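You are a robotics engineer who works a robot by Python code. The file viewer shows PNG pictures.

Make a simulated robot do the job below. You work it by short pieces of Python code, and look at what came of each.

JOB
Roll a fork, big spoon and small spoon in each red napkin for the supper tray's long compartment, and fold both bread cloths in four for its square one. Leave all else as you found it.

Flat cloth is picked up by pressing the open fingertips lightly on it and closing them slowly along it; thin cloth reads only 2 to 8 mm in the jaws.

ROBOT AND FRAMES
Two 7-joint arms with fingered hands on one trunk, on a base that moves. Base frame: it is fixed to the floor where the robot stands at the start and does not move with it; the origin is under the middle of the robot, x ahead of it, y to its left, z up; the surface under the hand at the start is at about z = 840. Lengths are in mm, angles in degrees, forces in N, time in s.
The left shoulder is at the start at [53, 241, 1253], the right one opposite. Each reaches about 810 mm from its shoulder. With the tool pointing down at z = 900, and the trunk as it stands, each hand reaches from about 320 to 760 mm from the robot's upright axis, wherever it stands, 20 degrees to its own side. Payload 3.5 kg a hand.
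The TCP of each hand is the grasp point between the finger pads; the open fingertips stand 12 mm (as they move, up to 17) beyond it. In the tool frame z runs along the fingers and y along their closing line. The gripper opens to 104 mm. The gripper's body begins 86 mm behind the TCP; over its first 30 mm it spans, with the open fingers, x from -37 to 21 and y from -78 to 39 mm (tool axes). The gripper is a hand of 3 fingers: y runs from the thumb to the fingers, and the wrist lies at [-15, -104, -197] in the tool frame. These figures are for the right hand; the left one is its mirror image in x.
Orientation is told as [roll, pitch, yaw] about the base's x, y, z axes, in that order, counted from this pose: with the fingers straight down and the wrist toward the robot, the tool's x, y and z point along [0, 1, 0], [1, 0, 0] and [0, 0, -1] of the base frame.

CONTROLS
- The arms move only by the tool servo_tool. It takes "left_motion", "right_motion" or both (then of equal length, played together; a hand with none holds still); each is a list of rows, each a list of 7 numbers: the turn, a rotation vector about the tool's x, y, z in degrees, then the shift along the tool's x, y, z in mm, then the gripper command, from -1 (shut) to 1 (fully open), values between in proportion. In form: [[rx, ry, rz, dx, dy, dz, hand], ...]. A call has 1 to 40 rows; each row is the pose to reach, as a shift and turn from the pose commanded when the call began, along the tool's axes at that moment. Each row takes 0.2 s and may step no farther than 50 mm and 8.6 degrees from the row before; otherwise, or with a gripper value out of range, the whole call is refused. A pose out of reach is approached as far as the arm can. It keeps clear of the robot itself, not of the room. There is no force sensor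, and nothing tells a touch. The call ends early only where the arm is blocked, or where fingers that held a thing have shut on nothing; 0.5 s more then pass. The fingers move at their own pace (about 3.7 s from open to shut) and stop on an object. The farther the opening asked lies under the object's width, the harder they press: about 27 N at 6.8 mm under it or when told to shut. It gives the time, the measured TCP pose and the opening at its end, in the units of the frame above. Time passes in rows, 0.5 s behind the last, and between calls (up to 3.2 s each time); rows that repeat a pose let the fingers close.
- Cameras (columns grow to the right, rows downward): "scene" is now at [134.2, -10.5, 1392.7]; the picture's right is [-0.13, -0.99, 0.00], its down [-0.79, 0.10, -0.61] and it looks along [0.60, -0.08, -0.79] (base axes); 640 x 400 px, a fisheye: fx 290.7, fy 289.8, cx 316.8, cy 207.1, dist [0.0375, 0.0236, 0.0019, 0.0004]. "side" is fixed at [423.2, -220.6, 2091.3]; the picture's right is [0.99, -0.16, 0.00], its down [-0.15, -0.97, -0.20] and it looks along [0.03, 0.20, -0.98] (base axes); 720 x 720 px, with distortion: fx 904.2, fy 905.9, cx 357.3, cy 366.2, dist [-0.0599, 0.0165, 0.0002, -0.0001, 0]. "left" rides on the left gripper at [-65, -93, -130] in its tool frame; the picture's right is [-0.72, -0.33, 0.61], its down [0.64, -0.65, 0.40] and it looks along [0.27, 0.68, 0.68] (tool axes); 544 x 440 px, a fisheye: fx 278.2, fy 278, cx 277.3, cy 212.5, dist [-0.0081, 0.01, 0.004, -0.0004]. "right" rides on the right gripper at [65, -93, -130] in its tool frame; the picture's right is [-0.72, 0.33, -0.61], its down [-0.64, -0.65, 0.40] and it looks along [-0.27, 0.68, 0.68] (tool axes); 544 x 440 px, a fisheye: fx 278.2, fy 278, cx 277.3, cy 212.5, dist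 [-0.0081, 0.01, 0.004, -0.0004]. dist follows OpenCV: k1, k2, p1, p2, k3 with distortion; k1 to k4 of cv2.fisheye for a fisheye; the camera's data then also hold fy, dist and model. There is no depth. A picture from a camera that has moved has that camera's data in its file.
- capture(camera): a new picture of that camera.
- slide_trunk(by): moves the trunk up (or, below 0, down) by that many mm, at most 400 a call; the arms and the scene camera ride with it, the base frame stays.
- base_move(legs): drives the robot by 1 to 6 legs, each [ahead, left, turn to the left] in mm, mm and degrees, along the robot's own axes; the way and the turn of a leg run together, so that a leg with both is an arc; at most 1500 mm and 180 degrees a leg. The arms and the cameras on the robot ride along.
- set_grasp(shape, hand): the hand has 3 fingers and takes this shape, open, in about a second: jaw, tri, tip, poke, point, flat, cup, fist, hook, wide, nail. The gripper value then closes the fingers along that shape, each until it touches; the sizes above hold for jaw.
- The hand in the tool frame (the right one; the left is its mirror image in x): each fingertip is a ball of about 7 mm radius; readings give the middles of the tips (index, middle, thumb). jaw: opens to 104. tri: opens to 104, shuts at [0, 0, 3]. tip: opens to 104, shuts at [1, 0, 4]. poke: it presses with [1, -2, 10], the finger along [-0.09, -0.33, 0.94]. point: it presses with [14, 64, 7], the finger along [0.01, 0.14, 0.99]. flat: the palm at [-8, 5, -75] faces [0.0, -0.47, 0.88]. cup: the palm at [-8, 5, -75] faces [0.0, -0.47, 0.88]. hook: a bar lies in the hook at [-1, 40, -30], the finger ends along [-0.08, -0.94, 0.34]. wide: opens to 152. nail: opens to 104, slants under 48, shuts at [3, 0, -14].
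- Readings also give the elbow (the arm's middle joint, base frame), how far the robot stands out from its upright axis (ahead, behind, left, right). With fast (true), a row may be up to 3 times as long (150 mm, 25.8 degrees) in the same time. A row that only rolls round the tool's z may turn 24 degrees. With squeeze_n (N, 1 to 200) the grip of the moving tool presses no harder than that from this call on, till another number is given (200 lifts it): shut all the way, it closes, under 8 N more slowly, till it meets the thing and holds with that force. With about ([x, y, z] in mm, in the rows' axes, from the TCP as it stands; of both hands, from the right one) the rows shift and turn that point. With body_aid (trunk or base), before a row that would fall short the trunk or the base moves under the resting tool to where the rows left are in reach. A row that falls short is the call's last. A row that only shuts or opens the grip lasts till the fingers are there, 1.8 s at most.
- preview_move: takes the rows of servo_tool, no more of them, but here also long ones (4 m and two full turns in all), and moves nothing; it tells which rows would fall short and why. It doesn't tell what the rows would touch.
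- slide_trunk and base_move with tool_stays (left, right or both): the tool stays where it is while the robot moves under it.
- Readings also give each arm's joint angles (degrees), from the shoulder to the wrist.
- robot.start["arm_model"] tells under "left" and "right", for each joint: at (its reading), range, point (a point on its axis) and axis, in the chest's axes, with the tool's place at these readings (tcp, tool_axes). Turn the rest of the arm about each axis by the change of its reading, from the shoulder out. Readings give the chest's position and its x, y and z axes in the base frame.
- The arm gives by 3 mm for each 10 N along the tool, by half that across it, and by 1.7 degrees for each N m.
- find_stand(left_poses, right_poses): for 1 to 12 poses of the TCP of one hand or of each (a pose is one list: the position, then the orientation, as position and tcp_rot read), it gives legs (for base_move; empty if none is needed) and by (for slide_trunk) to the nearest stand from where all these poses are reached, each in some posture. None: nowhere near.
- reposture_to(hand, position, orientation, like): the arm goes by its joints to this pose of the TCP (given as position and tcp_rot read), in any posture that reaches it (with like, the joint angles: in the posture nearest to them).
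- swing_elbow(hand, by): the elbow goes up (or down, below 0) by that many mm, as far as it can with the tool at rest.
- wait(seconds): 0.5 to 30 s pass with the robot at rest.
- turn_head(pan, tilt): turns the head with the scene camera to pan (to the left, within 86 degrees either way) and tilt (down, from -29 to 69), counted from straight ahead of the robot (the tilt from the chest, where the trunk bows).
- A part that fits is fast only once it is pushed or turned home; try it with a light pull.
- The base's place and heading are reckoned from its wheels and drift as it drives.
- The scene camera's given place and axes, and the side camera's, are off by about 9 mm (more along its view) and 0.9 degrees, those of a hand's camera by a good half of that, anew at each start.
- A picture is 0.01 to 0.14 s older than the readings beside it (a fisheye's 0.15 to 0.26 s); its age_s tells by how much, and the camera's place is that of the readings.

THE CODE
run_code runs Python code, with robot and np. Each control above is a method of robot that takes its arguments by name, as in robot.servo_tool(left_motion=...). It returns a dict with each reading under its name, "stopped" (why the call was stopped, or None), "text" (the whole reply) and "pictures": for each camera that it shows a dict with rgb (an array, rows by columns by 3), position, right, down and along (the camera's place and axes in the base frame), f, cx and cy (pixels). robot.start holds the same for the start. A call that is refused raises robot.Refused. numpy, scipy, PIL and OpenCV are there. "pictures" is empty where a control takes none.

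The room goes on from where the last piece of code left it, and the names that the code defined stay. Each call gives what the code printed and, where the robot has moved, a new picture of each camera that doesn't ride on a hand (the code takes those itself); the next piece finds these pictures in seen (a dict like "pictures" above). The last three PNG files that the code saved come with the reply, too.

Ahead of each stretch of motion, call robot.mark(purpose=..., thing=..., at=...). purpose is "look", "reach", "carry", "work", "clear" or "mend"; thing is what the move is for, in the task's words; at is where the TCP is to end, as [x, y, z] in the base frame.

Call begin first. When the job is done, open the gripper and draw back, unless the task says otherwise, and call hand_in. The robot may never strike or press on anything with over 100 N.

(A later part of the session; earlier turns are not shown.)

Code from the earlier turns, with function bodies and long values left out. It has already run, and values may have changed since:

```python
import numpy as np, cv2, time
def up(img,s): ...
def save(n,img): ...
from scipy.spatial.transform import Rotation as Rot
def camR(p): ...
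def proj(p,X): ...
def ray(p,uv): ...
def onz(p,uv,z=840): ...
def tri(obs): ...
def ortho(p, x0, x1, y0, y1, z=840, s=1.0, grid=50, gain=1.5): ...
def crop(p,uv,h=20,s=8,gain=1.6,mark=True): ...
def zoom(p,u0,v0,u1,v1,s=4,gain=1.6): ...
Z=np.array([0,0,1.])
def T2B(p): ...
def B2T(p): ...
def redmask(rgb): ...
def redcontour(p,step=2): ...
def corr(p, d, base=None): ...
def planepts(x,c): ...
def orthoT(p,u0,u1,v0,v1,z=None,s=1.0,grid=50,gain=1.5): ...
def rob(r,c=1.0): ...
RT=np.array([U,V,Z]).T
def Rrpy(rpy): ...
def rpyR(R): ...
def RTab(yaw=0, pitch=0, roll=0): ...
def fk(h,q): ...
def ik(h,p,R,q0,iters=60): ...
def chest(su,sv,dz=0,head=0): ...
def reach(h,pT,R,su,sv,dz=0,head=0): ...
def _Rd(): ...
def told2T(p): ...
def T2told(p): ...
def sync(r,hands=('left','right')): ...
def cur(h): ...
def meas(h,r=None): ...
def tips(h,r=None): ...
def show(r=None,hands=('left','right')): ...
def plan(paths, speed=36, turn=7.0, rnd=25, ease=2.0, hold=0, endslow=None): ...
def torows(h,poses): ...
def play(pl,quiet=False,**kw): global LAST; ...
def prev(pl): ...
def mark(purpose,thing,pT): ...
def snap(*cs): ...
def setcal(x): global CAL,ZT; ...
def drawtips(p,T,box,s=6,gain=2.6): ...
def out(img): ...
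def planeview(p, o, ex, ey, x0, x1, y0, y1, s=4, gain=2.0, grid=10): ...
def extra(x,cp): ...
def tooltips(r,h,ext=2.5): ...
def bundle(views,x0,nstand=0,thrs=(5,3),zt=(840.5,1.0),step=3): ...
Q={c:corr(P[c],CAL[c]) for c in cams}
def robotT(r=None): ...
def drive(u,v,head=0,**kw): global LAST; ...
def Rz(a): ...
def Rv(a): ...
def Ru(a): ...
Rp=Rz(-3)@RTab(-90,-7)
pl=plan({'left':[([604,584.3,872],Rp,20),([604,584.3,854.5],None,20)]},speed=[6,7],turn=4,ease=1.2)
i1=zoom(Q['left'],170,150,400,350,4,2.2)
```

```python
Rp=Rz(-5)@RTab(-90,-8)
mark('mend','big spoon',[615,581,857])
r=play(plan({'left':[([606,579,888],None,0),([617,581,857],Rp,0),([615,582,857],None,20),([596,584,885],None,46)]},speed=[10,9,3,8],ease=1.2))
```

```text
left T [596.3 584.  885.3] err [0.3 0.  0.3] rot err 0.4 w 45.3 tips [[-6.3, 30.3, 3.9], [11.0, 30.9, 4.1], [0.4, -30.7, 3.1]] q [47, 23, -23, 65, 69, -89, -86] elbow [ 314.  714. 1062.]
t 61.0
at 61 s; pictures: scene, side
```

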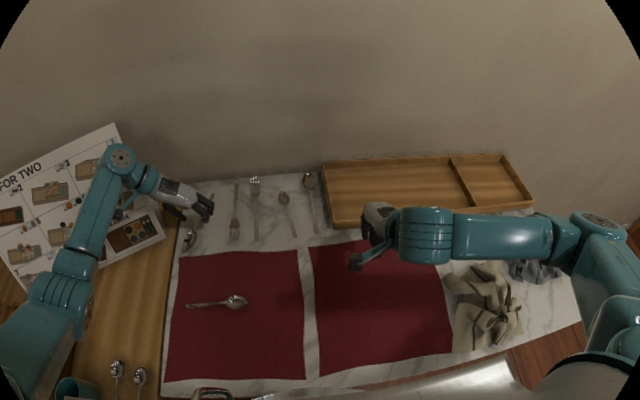

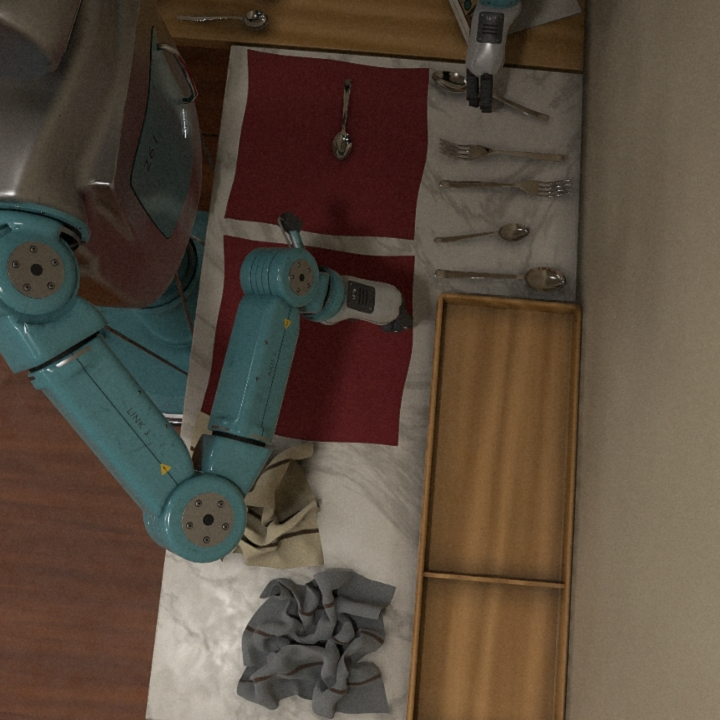

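```python
snap('left','scene','right','side'); out(np.hstack([zoom(Q['left'],170,170,420,370,4,2.2),zoom(Q['scene'],150,165,250,265,8,2.2)]))
out(np.hstack([orthoT(Q[c],510,730,540,640,z=z,s=5,gain=1.9,grid=10) for c,z in [('side',850),('scene',850),('left',850)]]))
```

```text
at 61 s; pictures: p034.png, p035.png
```

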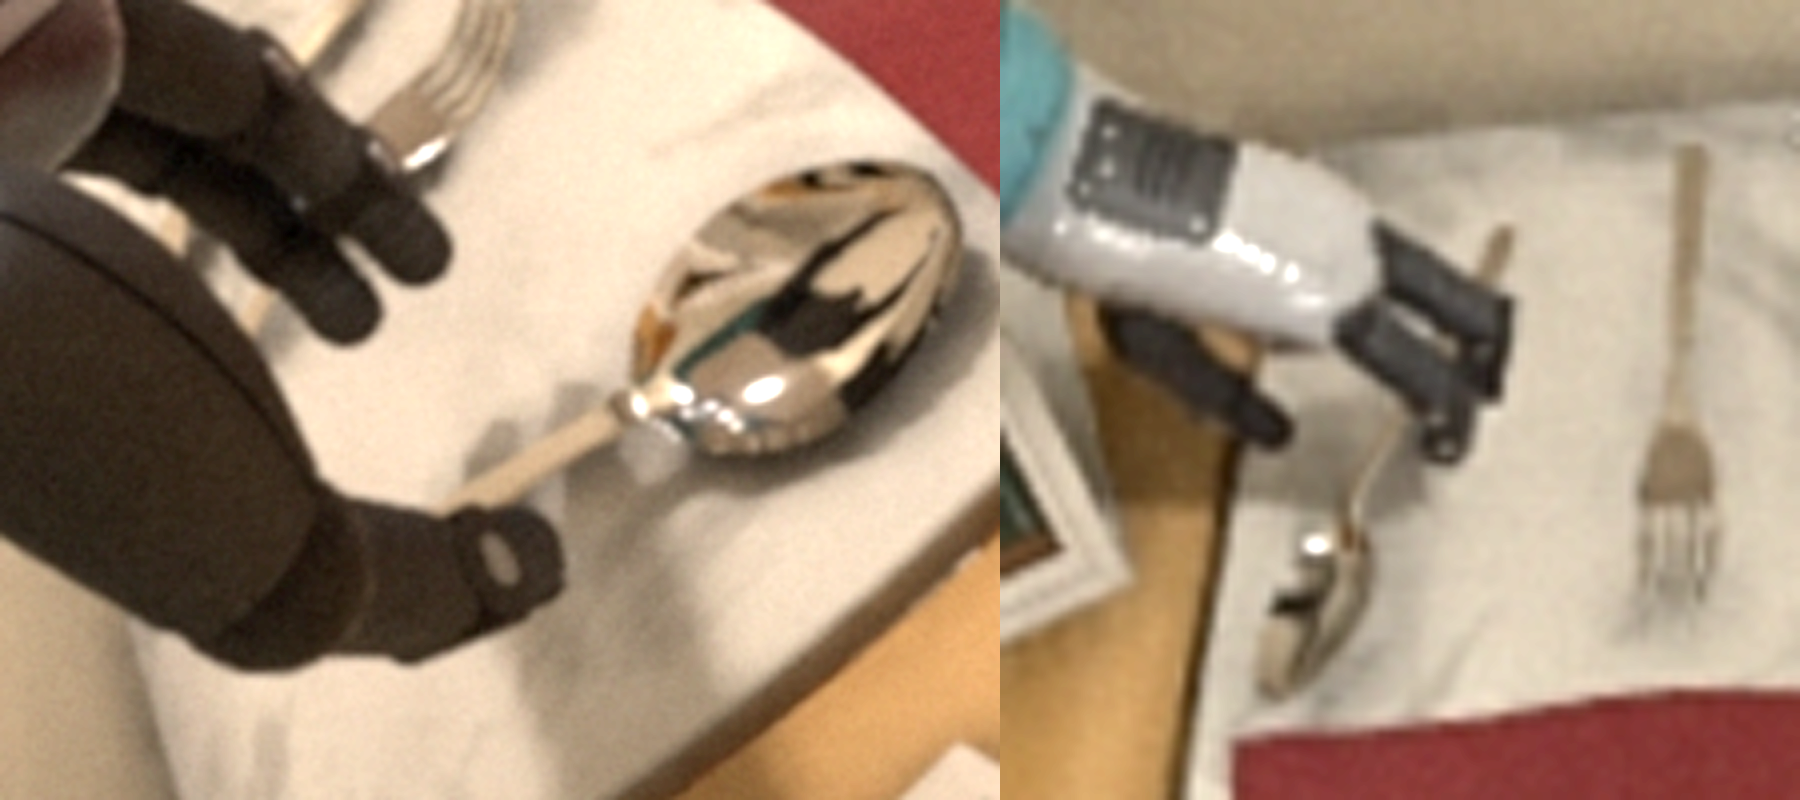

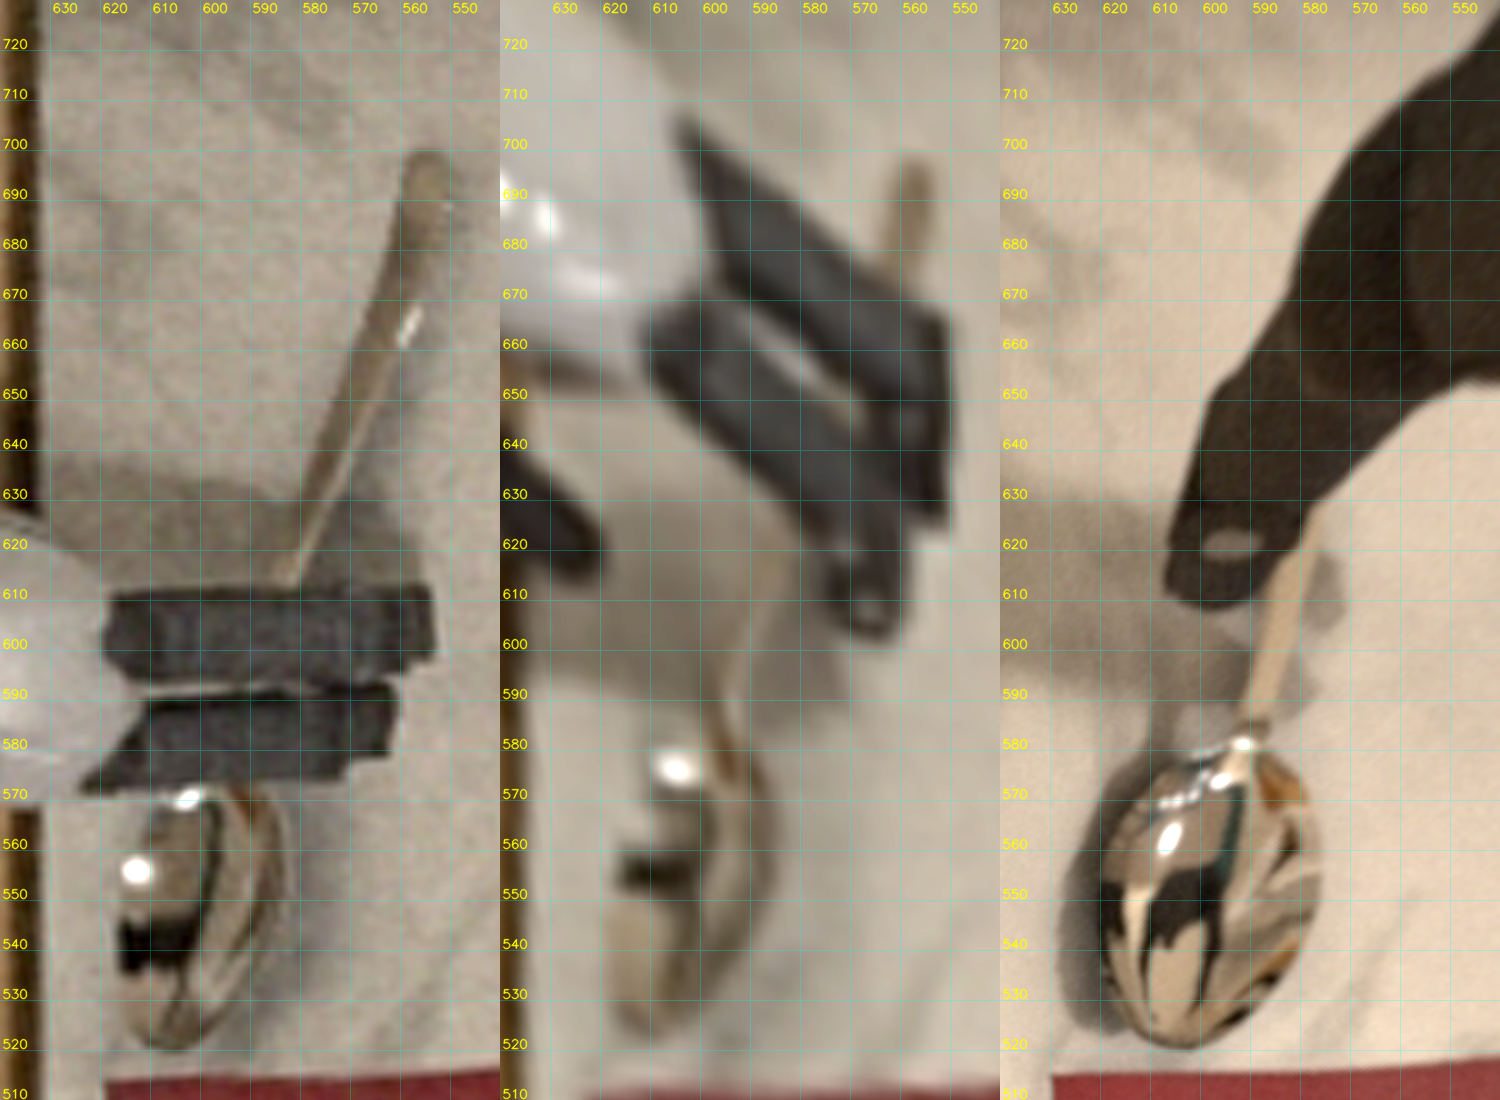

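```python
Rp=Rz(-15)@RTab(-90,-3)
mark('mend','big spoon',[550,586.5,855.5])
r=play(plan({'left':[([551,586.5,876],Rp,26),([550,586.5,855.5],None,26)]},speed=[14,6],turn=4,ease=1.5)); print(tips('left').round(1))
snap('left','scene'); out(np.hstack([zoom(Q['left'],170,170,420,370,4,2.2),zoom(Q['scene'],150,180,250,280,8,2.2)]))
```

```text
left T [549.9 586.4 855.8] err [-0.1 -0.1  0.3] rot err 0.3 w 27.0 tips [[-6.4, 19.7, 3.5], [10.6, 20.4, 4.3], [0.1, -21.1, 3.4]] q [44, 24, -26, 65, 72, -95, -93] elbow [ 302.  717. 1052.]
t 63.0
[[538.9 568.9 852. ]
 [555.2 563.9 852.1]
 [555.5 606.8 852.4]]
at 63 s; pictures: scene, side, p036.png
```

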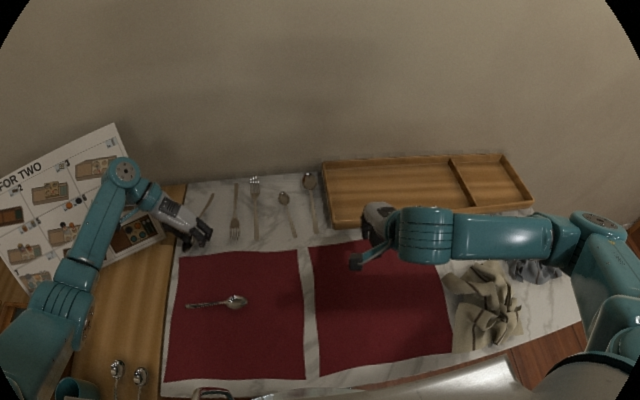

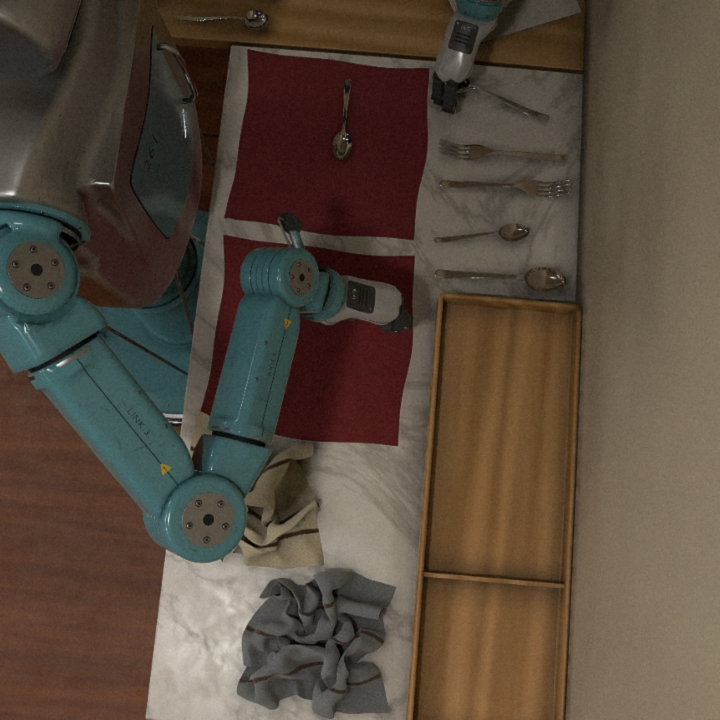

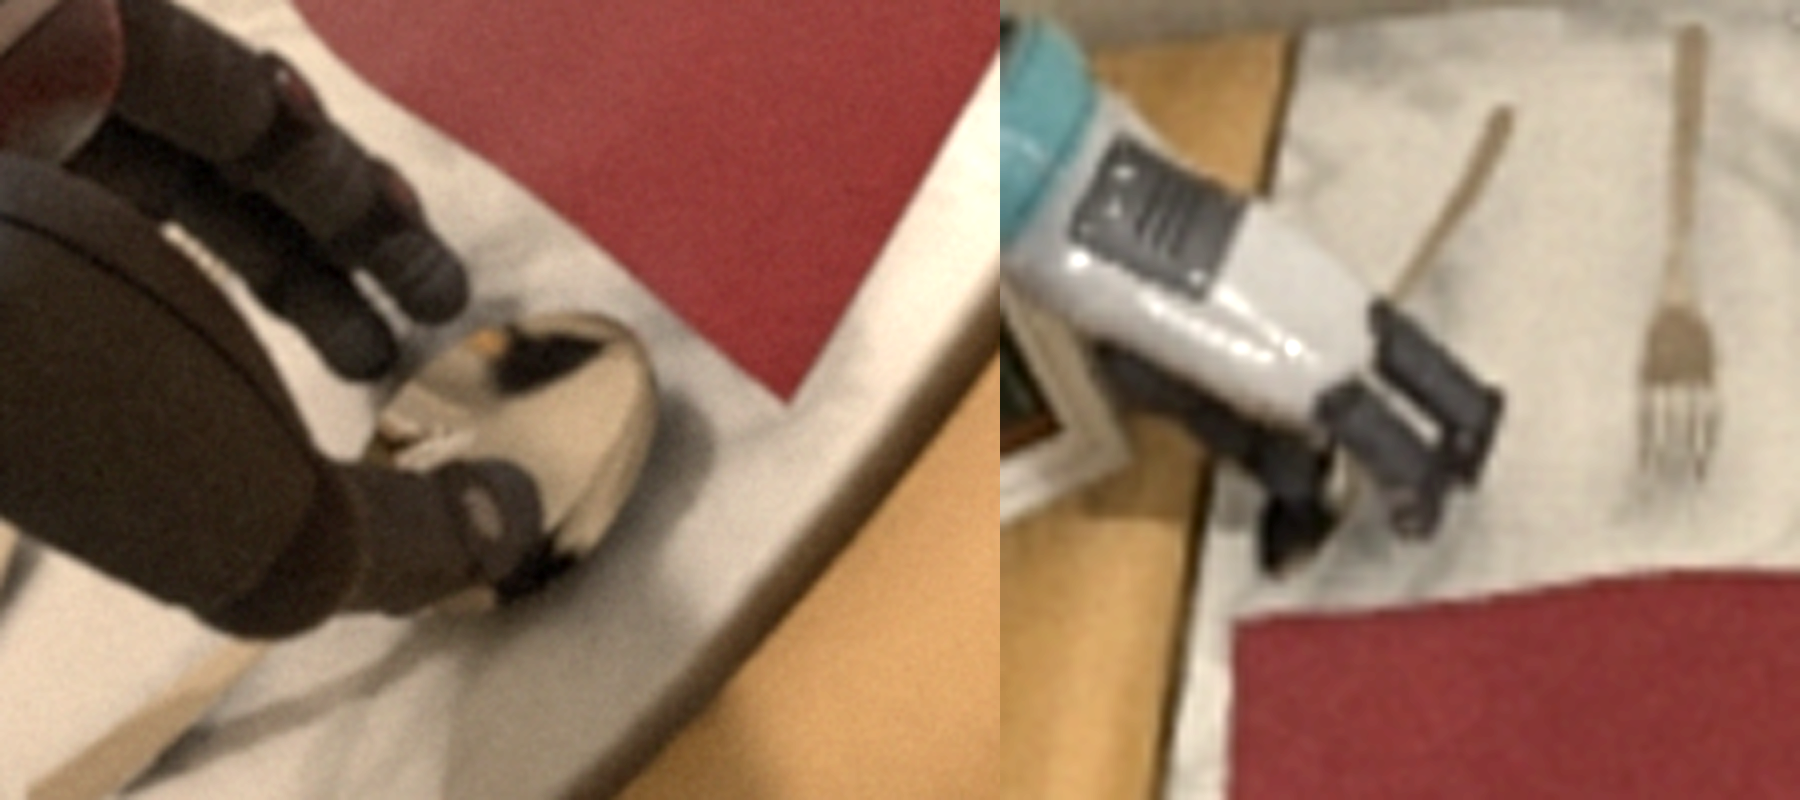

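```python
r=play(plan({'left':[(None,None,0)]},ease=0.5,hold=3),squeeze_n=12); print(tips('left').round(1))
snap('left'); i1=zoom(Q['left'],170,170,400,380,4,2.2)
mark('carry','big spoon',[545,580,885])
r=play(plan({'left':[([550,586,868],None,0),([545,580,885],None,0)]},speed=[6,9],ease=1.5))
snap('left'); out(np.hstack([i1,zoom(Q['left'],170,170,400,380,4,2.2)]))
```

```text
left T [549.8 586.  856.7] err [-0.2 -0.5  1.2] rot err 0.2 w 9.9 tips [[-5.1, 9.2, 3.4], [11.0, 9.2, 1.4], [-0.8, -3.3, -0.1]] q [44, 24, -26, 65, 71, -95, -93] elbow [ 302.  717. 1052.]
t 65.8
[[542.7 578.3 853. ]
 [558.2 574.3 855.9]
 [549.9 589.4 856.8]]
left T [544.9 579.8 884.8] err [-0.1 -0.2 -0.2] rot err 0.2 w 5.3 tips [[-6.0, 7.1, 3.2], [11.8, 7.7, 2.6], [0.2, -4.1, 0.1]] q [44, 25, -25, 72, 72, -98, -87] elbow [ 301.  723. 1053.]
t 67.3
at 67 s; pictures: scene, side, p037.png
```

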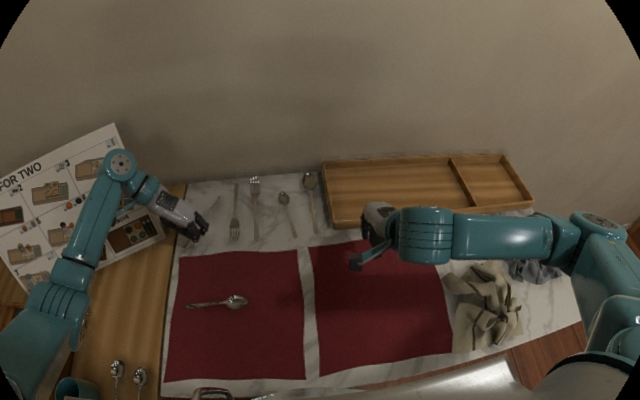

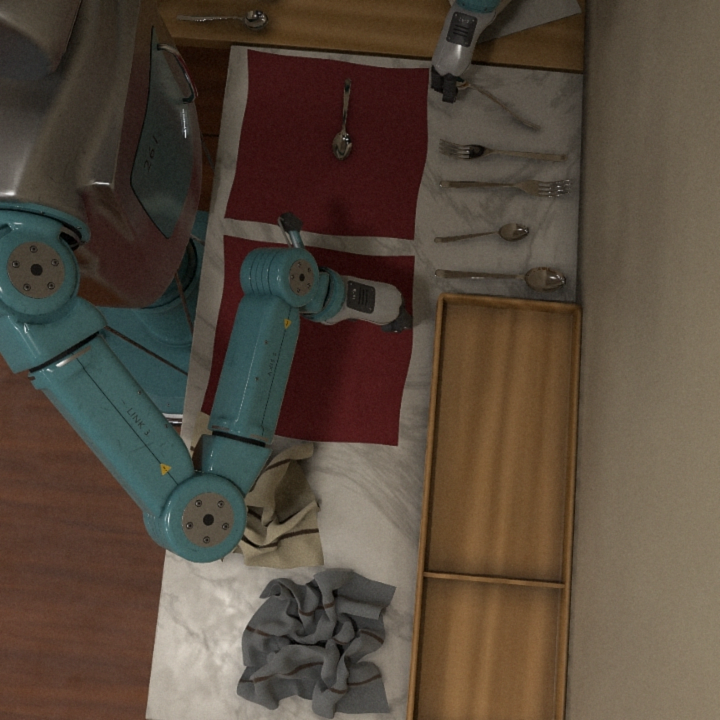

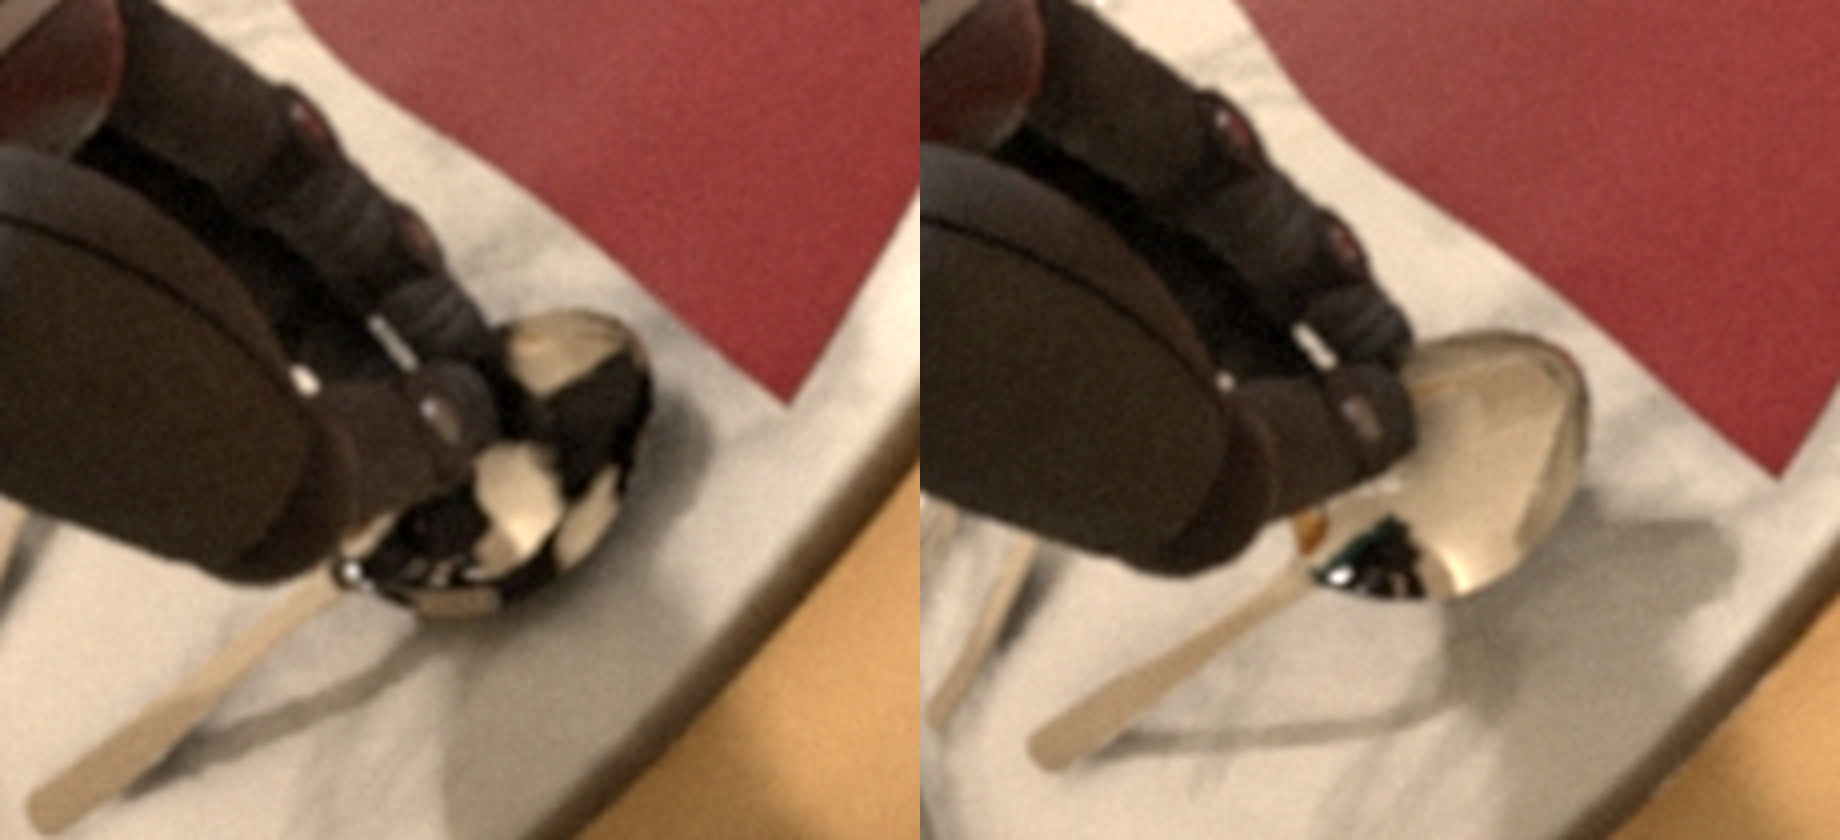

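```python
mark('carry','big spoon',[535,574,906])
r=play(plan({'left':[([535,574,906],None,0)]},speed=8,ease=1.5))
snap('left','side','scene','right'); out(np.hstack([zoom(Q['left'],170,170,400,380,4,2.2),zoom(Q['scene'],150,175,255,280,8,2.2)]))
```

```text
left T [535.4 574.  905.6] err [ 0.4 -0.  -0.4] rot err 0.3 w 5.3 tips [[-6.0, 7.1, 3.2], [11.8, 7.7, 2.6], [0.2, -4.1, 0.1]] q [43, 26, -24, 78, 74, -100, -82] elbow [ 296.  728. 1052.]
t 68.6
at 69 s; pictures: scene, side, p038.png
```

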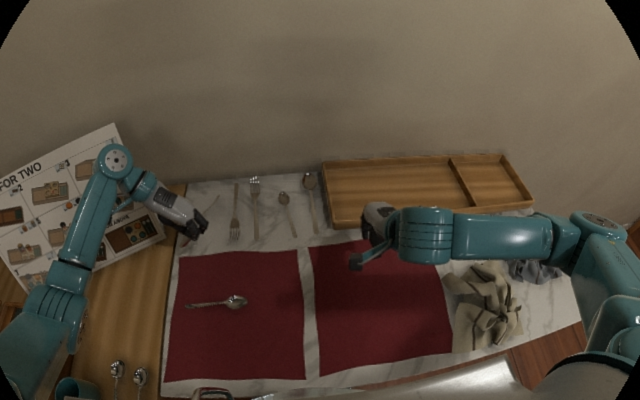

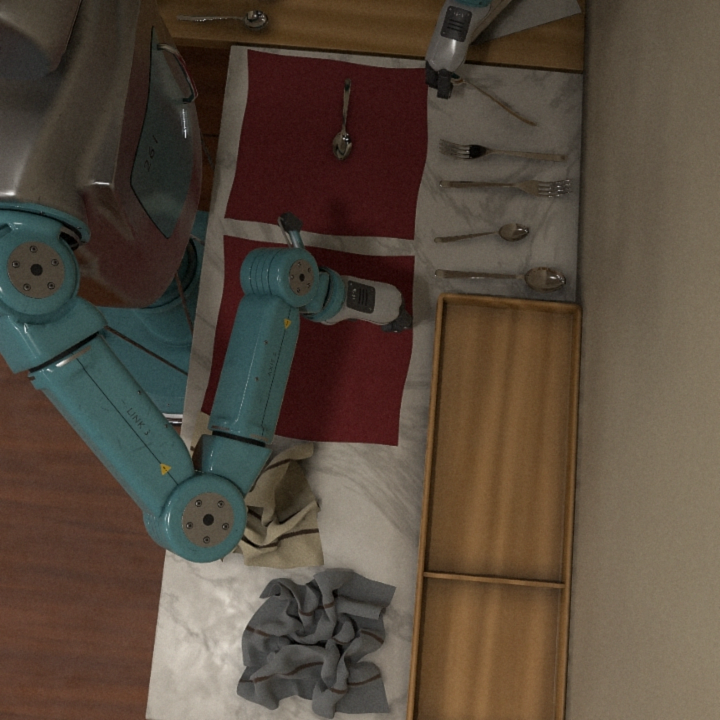

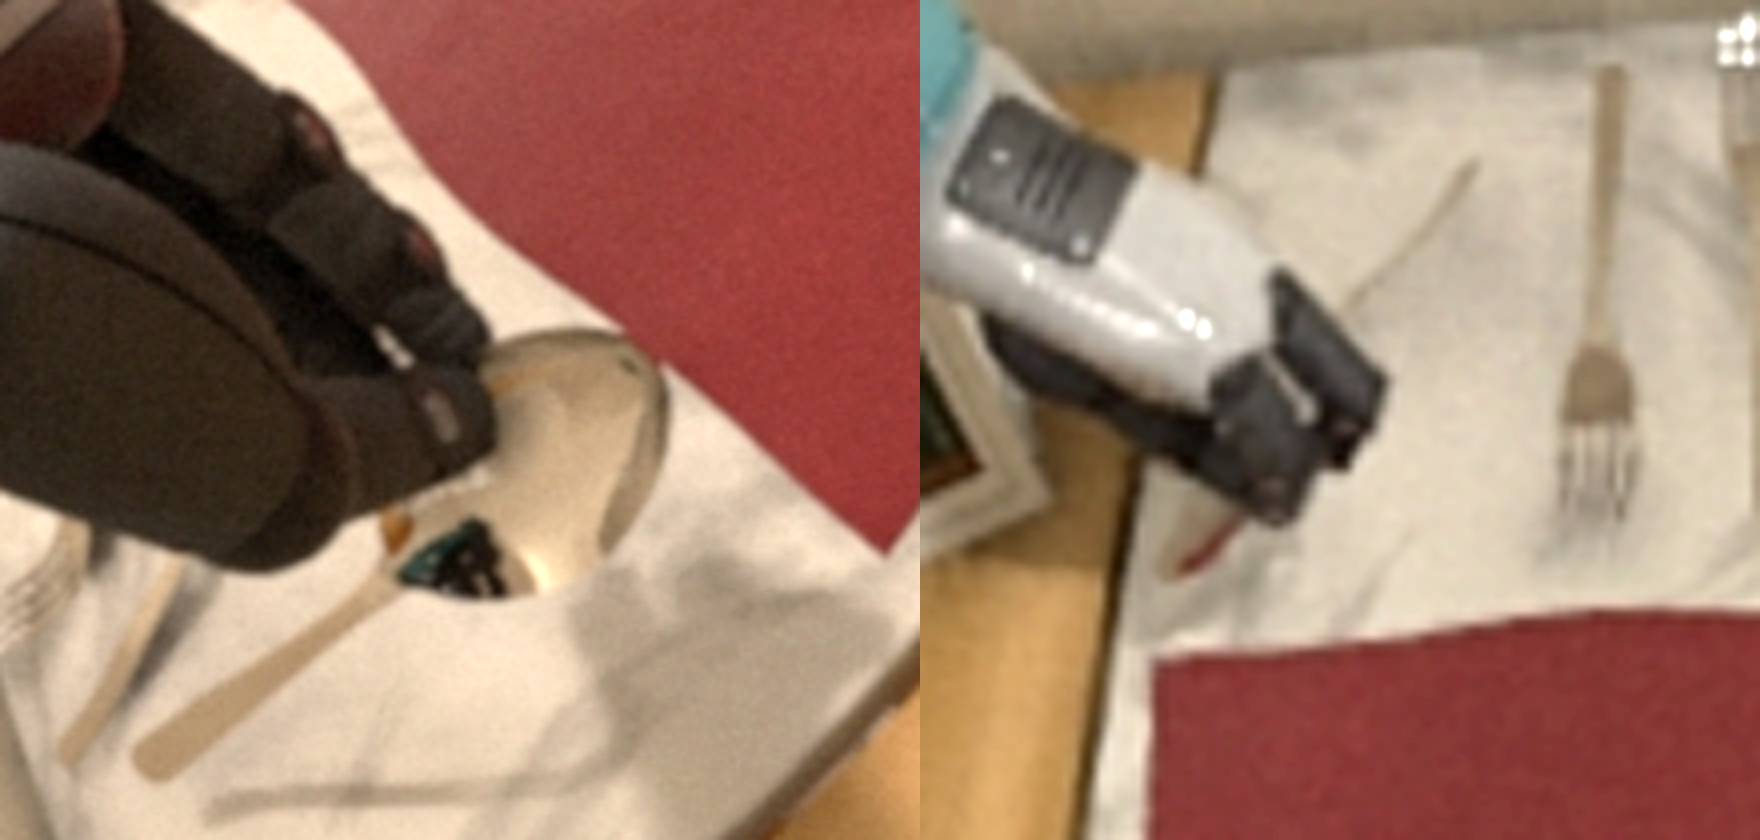

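```python
He,e1=tri([(Q['left'],(206.5,363)),(Q['side'],(535,124)),(Q['scene'],(219.4,194.7))]); Bt,e2=tri([(Q['left'],(331,260.5)),(Q['scene'],(181.9,247.5))])
He=B2T(He);Bt=B2T(Bt);p,R=meas('left');print(He-p,e1,Bt-p,e2,np.linalg.norm(He-Bt))
def placing(h,He,Bt,dirv,slope_des,roll=0):
    # returns the hand rotation (base axes) that lays head->handle along dirv (table axes), and the table-frame rotation used
    p,R=meas(h); d=He-Bt; d=d/np.linalg.norm(d)
    a=np.degrees(np.arctan2(dirv[1],dirv[0])-np.arctan2(d[1],d[0])); a=(a+180)%360-180
    M=Rz(a); d2=M@d; dv=np.array([dirv[0],dirv[1],0.]); dv/=np.linalg.norm(dv)
    M=Rot.from_rotvec(np.cross(dv,Z)*(np.radians(slope_des)-np.arcsin(d2[2]))).as_matrix()@M
    M=Rot.from_rotvec((M@d)*np.radians(roll)).as_matrix()@M
    return RT@M@RT.T@R,M
Rpl,M=placing('left',He,Bt,[0,1],-4,roll=12)
print(rpyR(RT.T@Rpl),M@(He-p),M@(Bt-p))
out(np.hstack([orthoT(Q[c],340,460,350,630,z=z,s=3.3,gain=1.9,grid=10) for c,z in [('side',846),('scene',846)]]))
```

```text
[144.73257553 -37.58781318 -47.69207904] [1.2, 1.6, 2.2] [-27.01209663  21.73301296 -10.66400326] [0.5, 0.5] 185.43535591407218
[11.42161804 11.37281117  3.5592485 ] [-14.99428275 154.22806636 -24.975419  ] [-14.99428275 -30.75557835 -12.04010246]
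at 69 s; pictures: p039.png
```

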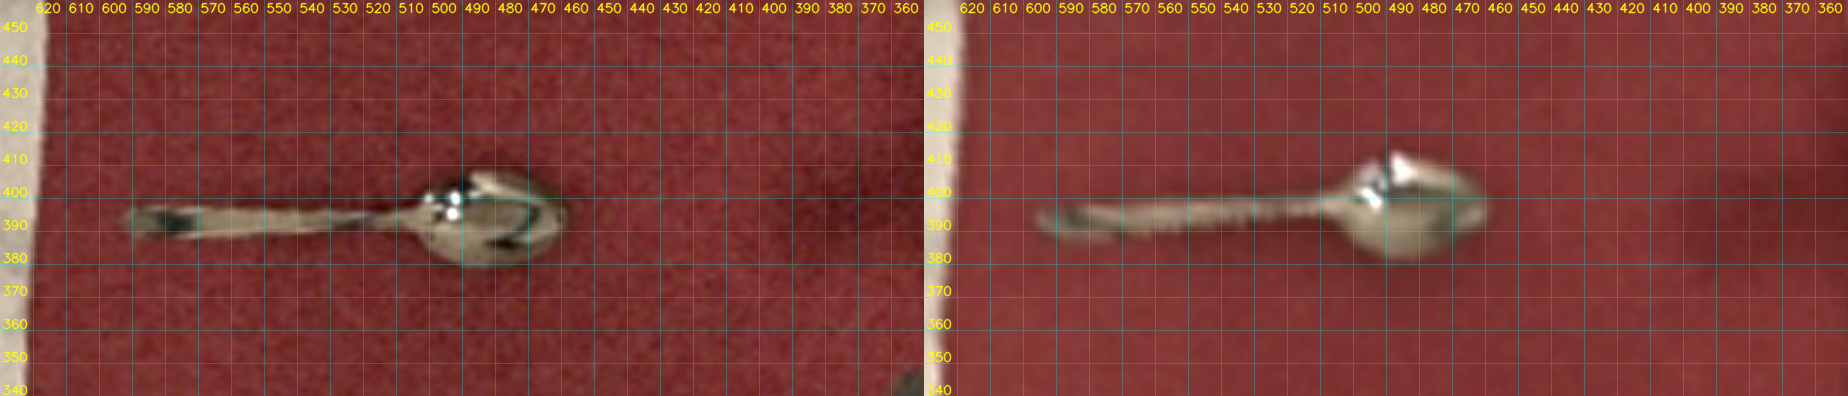

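```python
mark('carry','big spoon',[423,419,868.5])
pl=plan({'left':[([432,430,900],Rpl,0),([423,419,882],None,0),([423,419,868.5],None,0)]},speed=[25,12,6],turn=6.5,ease=2)
r=play(pl)
snap('left','right','scene'); out(np.hstack([zoom(Q['left'],130,170,400,400,3.5,2.4),zoom(Q['right'],0,100,270,330,3.5,2.4)]))
```

```text
left T [422.9 419.3 868.5] err [-0.1  0.3 -0. ] rot err 0.2 w 4.3 tips [[-6.0, 7.1, 3.2], [11.8, 8.4, 4.1], [0.2, -4.1, 0.1]] q [22, 3, -50, 112, -13, -112, 42] elbow [211. 597. 968.]
t 73.6
at 74 s; pictures: scene, side, p040.png
```

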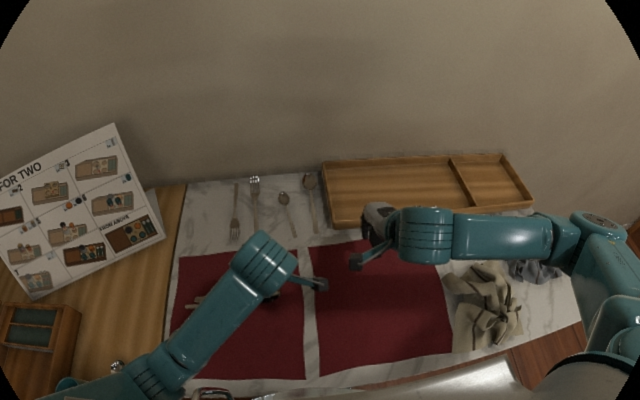

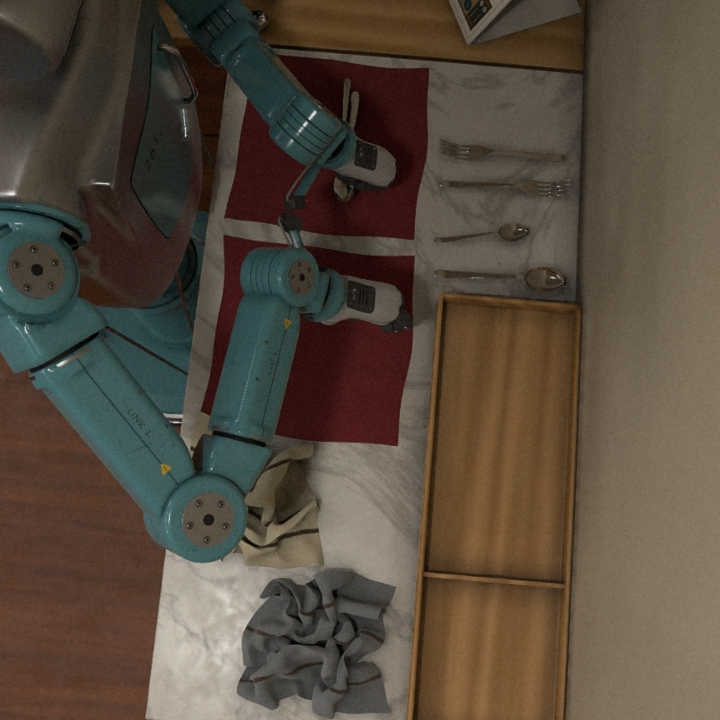

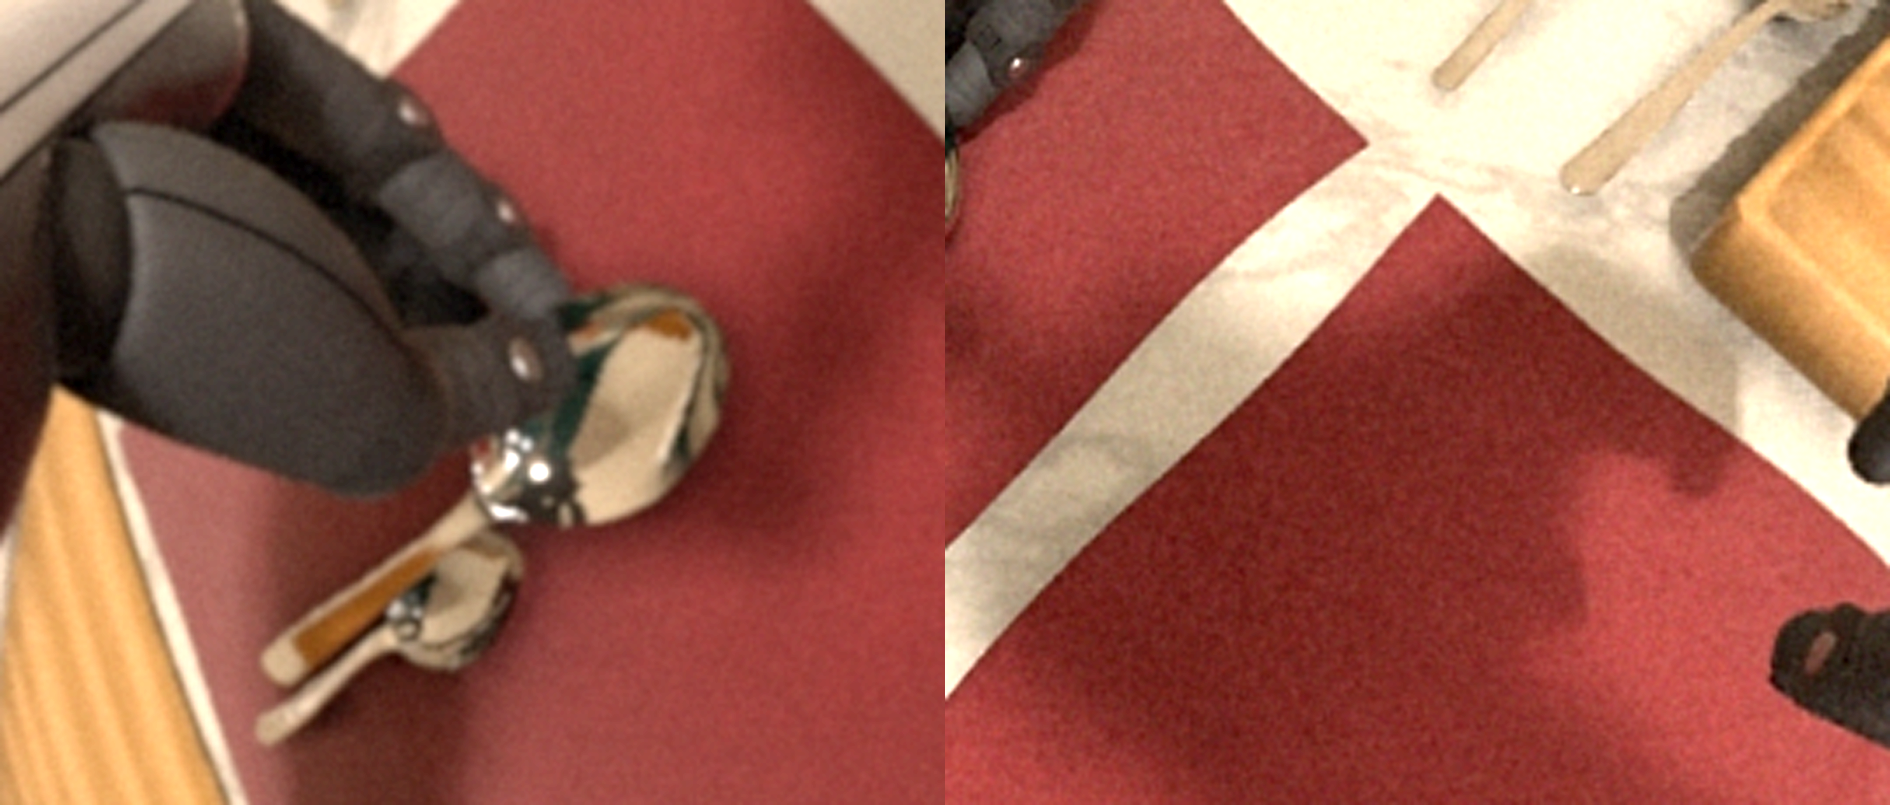

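```python
mark('clear','big spoon',[426,421,895])
r=play(plan({'left':[([423,419,868],None,20),([426,421,895],None,22)]},speed=[3,12],ease=1.2),quiet=True)
Rp=Rz(1.3)@RTab(-90,0)
mark('reach','fork',[619,492.5,872])
r=play(plan({'left':[([500,460,915],RTab(-40),20),([612,492,895],Rp,20),([619,492.5,872],None,20)]},speed=[30,30,14],turn=7.5,ease=2))
```

```text
left T [619.3 492.6 872.2] err [0.3 0.1 0.2] rot err 0.1 w 20.1 tips [[-5.9, 17.4, 4.2], [11.7, 16.3, 3.4], [-0.2, -17.4, 2.7]] q [58, 13, -37, 47, 72, -80, -77] elbow [ 359.  655. 1092.]
t 80.0
at 80 s; pictures: scene, side
```

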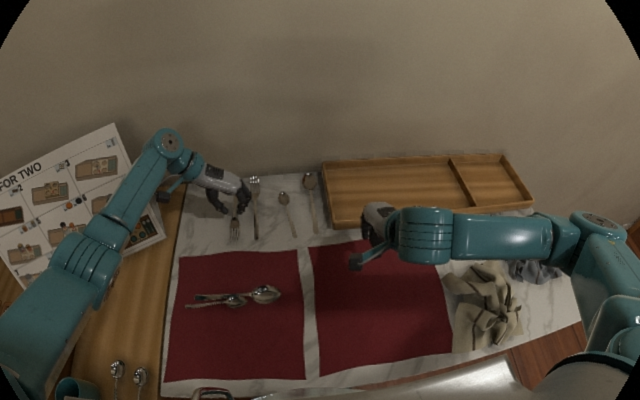

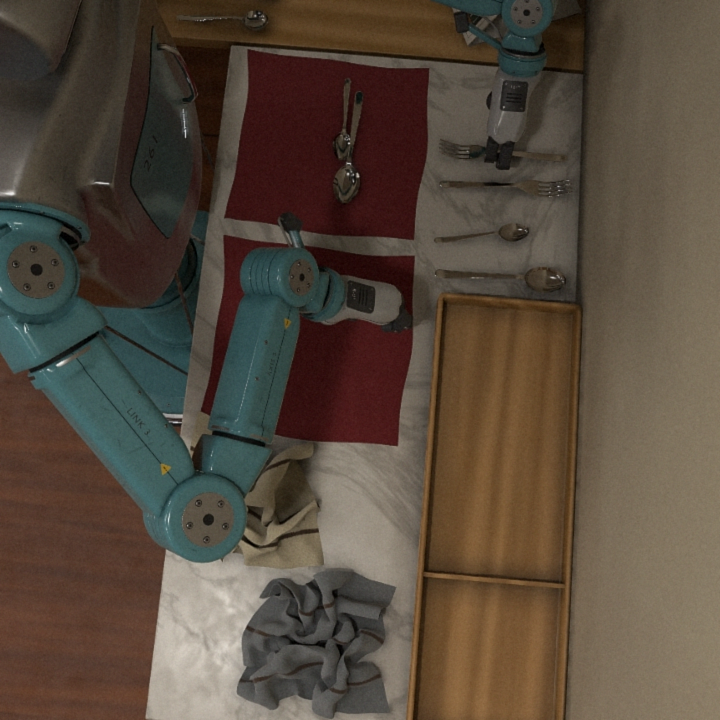

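```python
snap('left','side','scene','right')
out(np.hstack([orthoT(Q[c],530,735,460,530,z=z,s=5,gain=1.9,grid=10) for c,z in [('side',850),('scene',850),('left',850)]]))
out(np.hstack([orthoT(Q[c],340,460,350,630,z=z,s=3.3,gain=1.9,grid=10) for c,z in [('side',848),('scene',848)]]))
print(B2T(Q['left']['position']))
```

```text
[ 546.97522243  583.92394392 1001.07712645]
at 80 s; pictures: p041.png, p042.png
```

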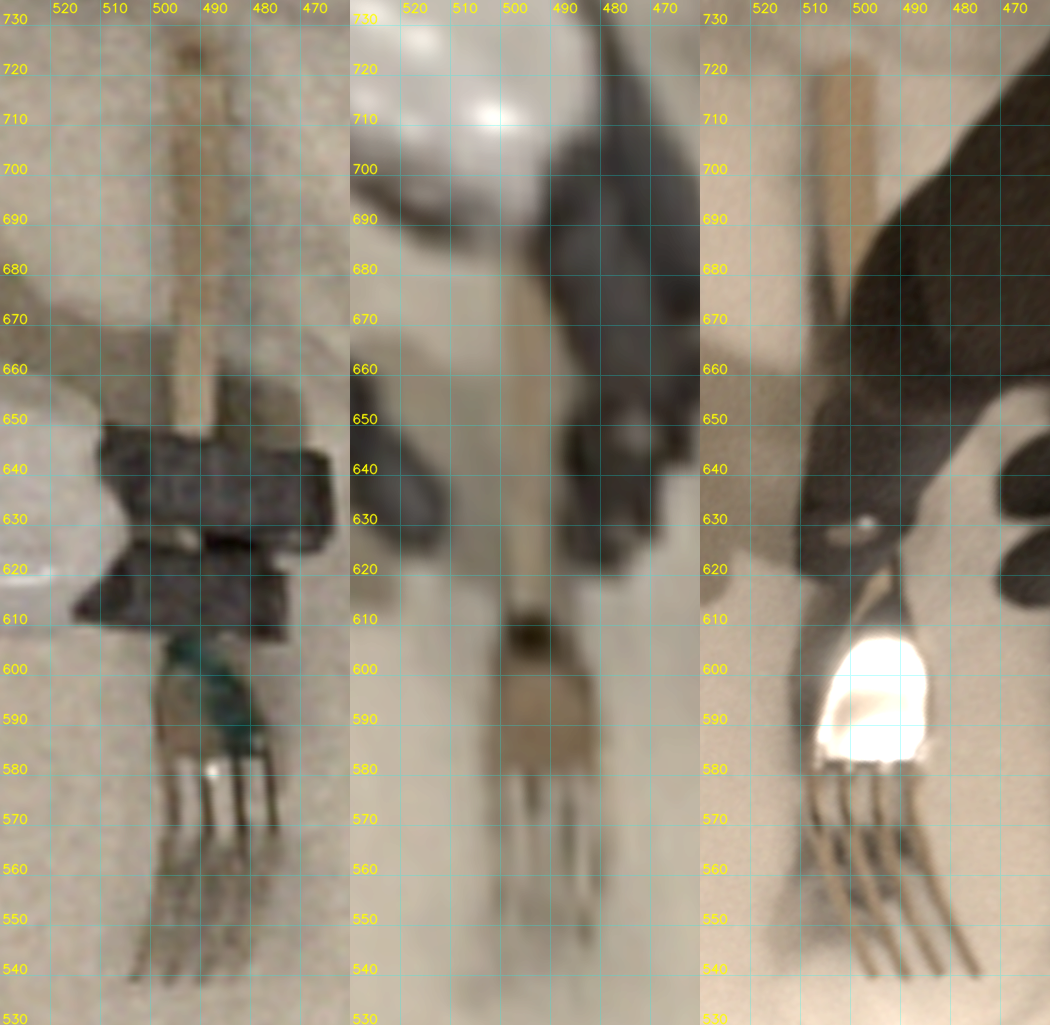

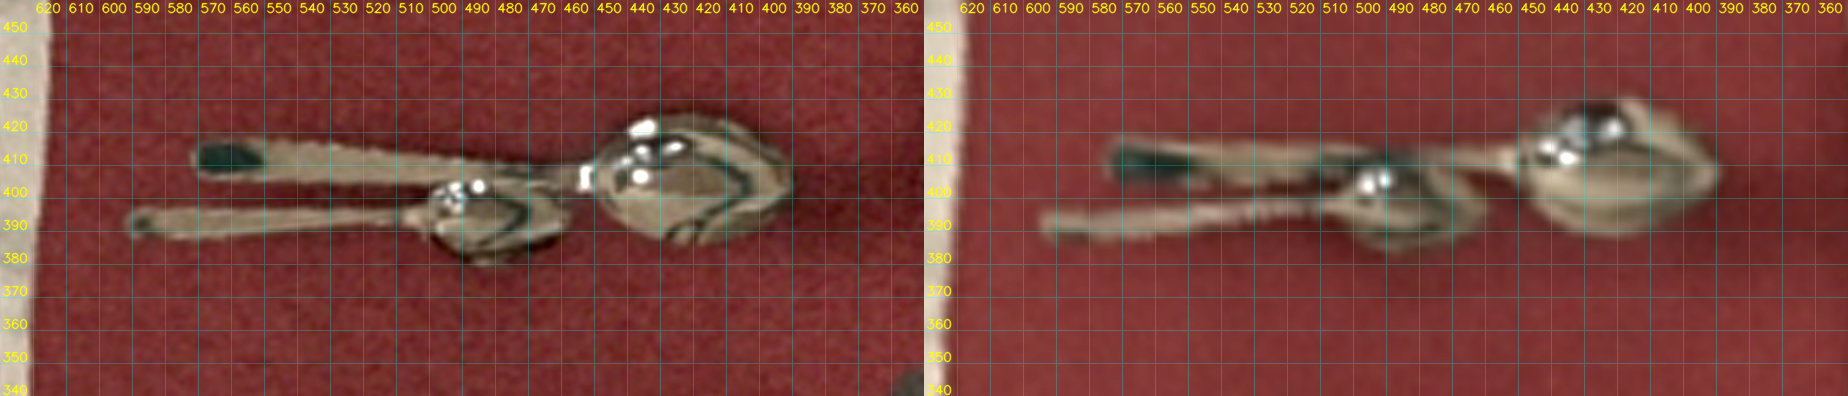

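```python
mark('reach','fork',[620,493.3,852])
r=play(plan({'left':[([620,493.3,852],None,20)]},speed=7,ease=1.2)); print(tips('left').round(1))
r=play(plan({'left':[(None,None,0)]},ease=0.5,hold=3),squeeze_n=8); print(tips('left').round(1))
snap('left'); i1=zoom(Q['left'],170,140,420,370,3.6,2.2)
mark('carry','fork',[614,492,876])
r=play(plan({'left':[([619,493,865],None,0),([614,492,876],None,0)]},speed=[6,8],ease=1.5))
snap('left'); out(np.hstack([i1,zoom(Q['left'],170,140,420,370,3.6,2.2)]))
```

```text
left T [620.1 493.3 852.3] err [0.1 0.  0.3] rot err 0.1 w 20.5 tips [[-5.9, 17.4, 4.2], [11.7, 16.3, 3.4], [-0.2, -17.4, 2.7]] q [58, 11, -37, 41, 71, -78, -80] elbow [ 360.  646. 1092.]
t 81.5
[[614.7 475.8 848.1]
 [632.2 477.3 848.9]
 [619.6 510.7 849.6]]
left T [620.1 493.3 851.9] err [ 0.1  0.  -0.1] rot err 0.1 w 11.2 tips [[-6.1, 10.9, 3.1], [11.0, 11.9, 3.0], [0.3, -9.3, 2.0]] q [58, 11, -37, 41, 71, -78, -80] elbow [ 360.  646. 1092.]
t 83.8
[[614.3 482.3 848.8]
 [631.4 481.7 848.9]
 [620.2 502.6 849.9]]
left T [614.2 491.8 876. ] err [ 0.2 -0.2 -0. ] rot err 0.1 w 11.2 tips [[-6.1, 10.9, 3.1], [11.1, 10.4, 2.3], [0.3, -9.3, 2.0]] q [57, 14, -36, 50, 71, -81, -74] elbow [ 355.  660. 1087.]
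t 85.5
at 85 s; pictures: scene, side, p043.png
```

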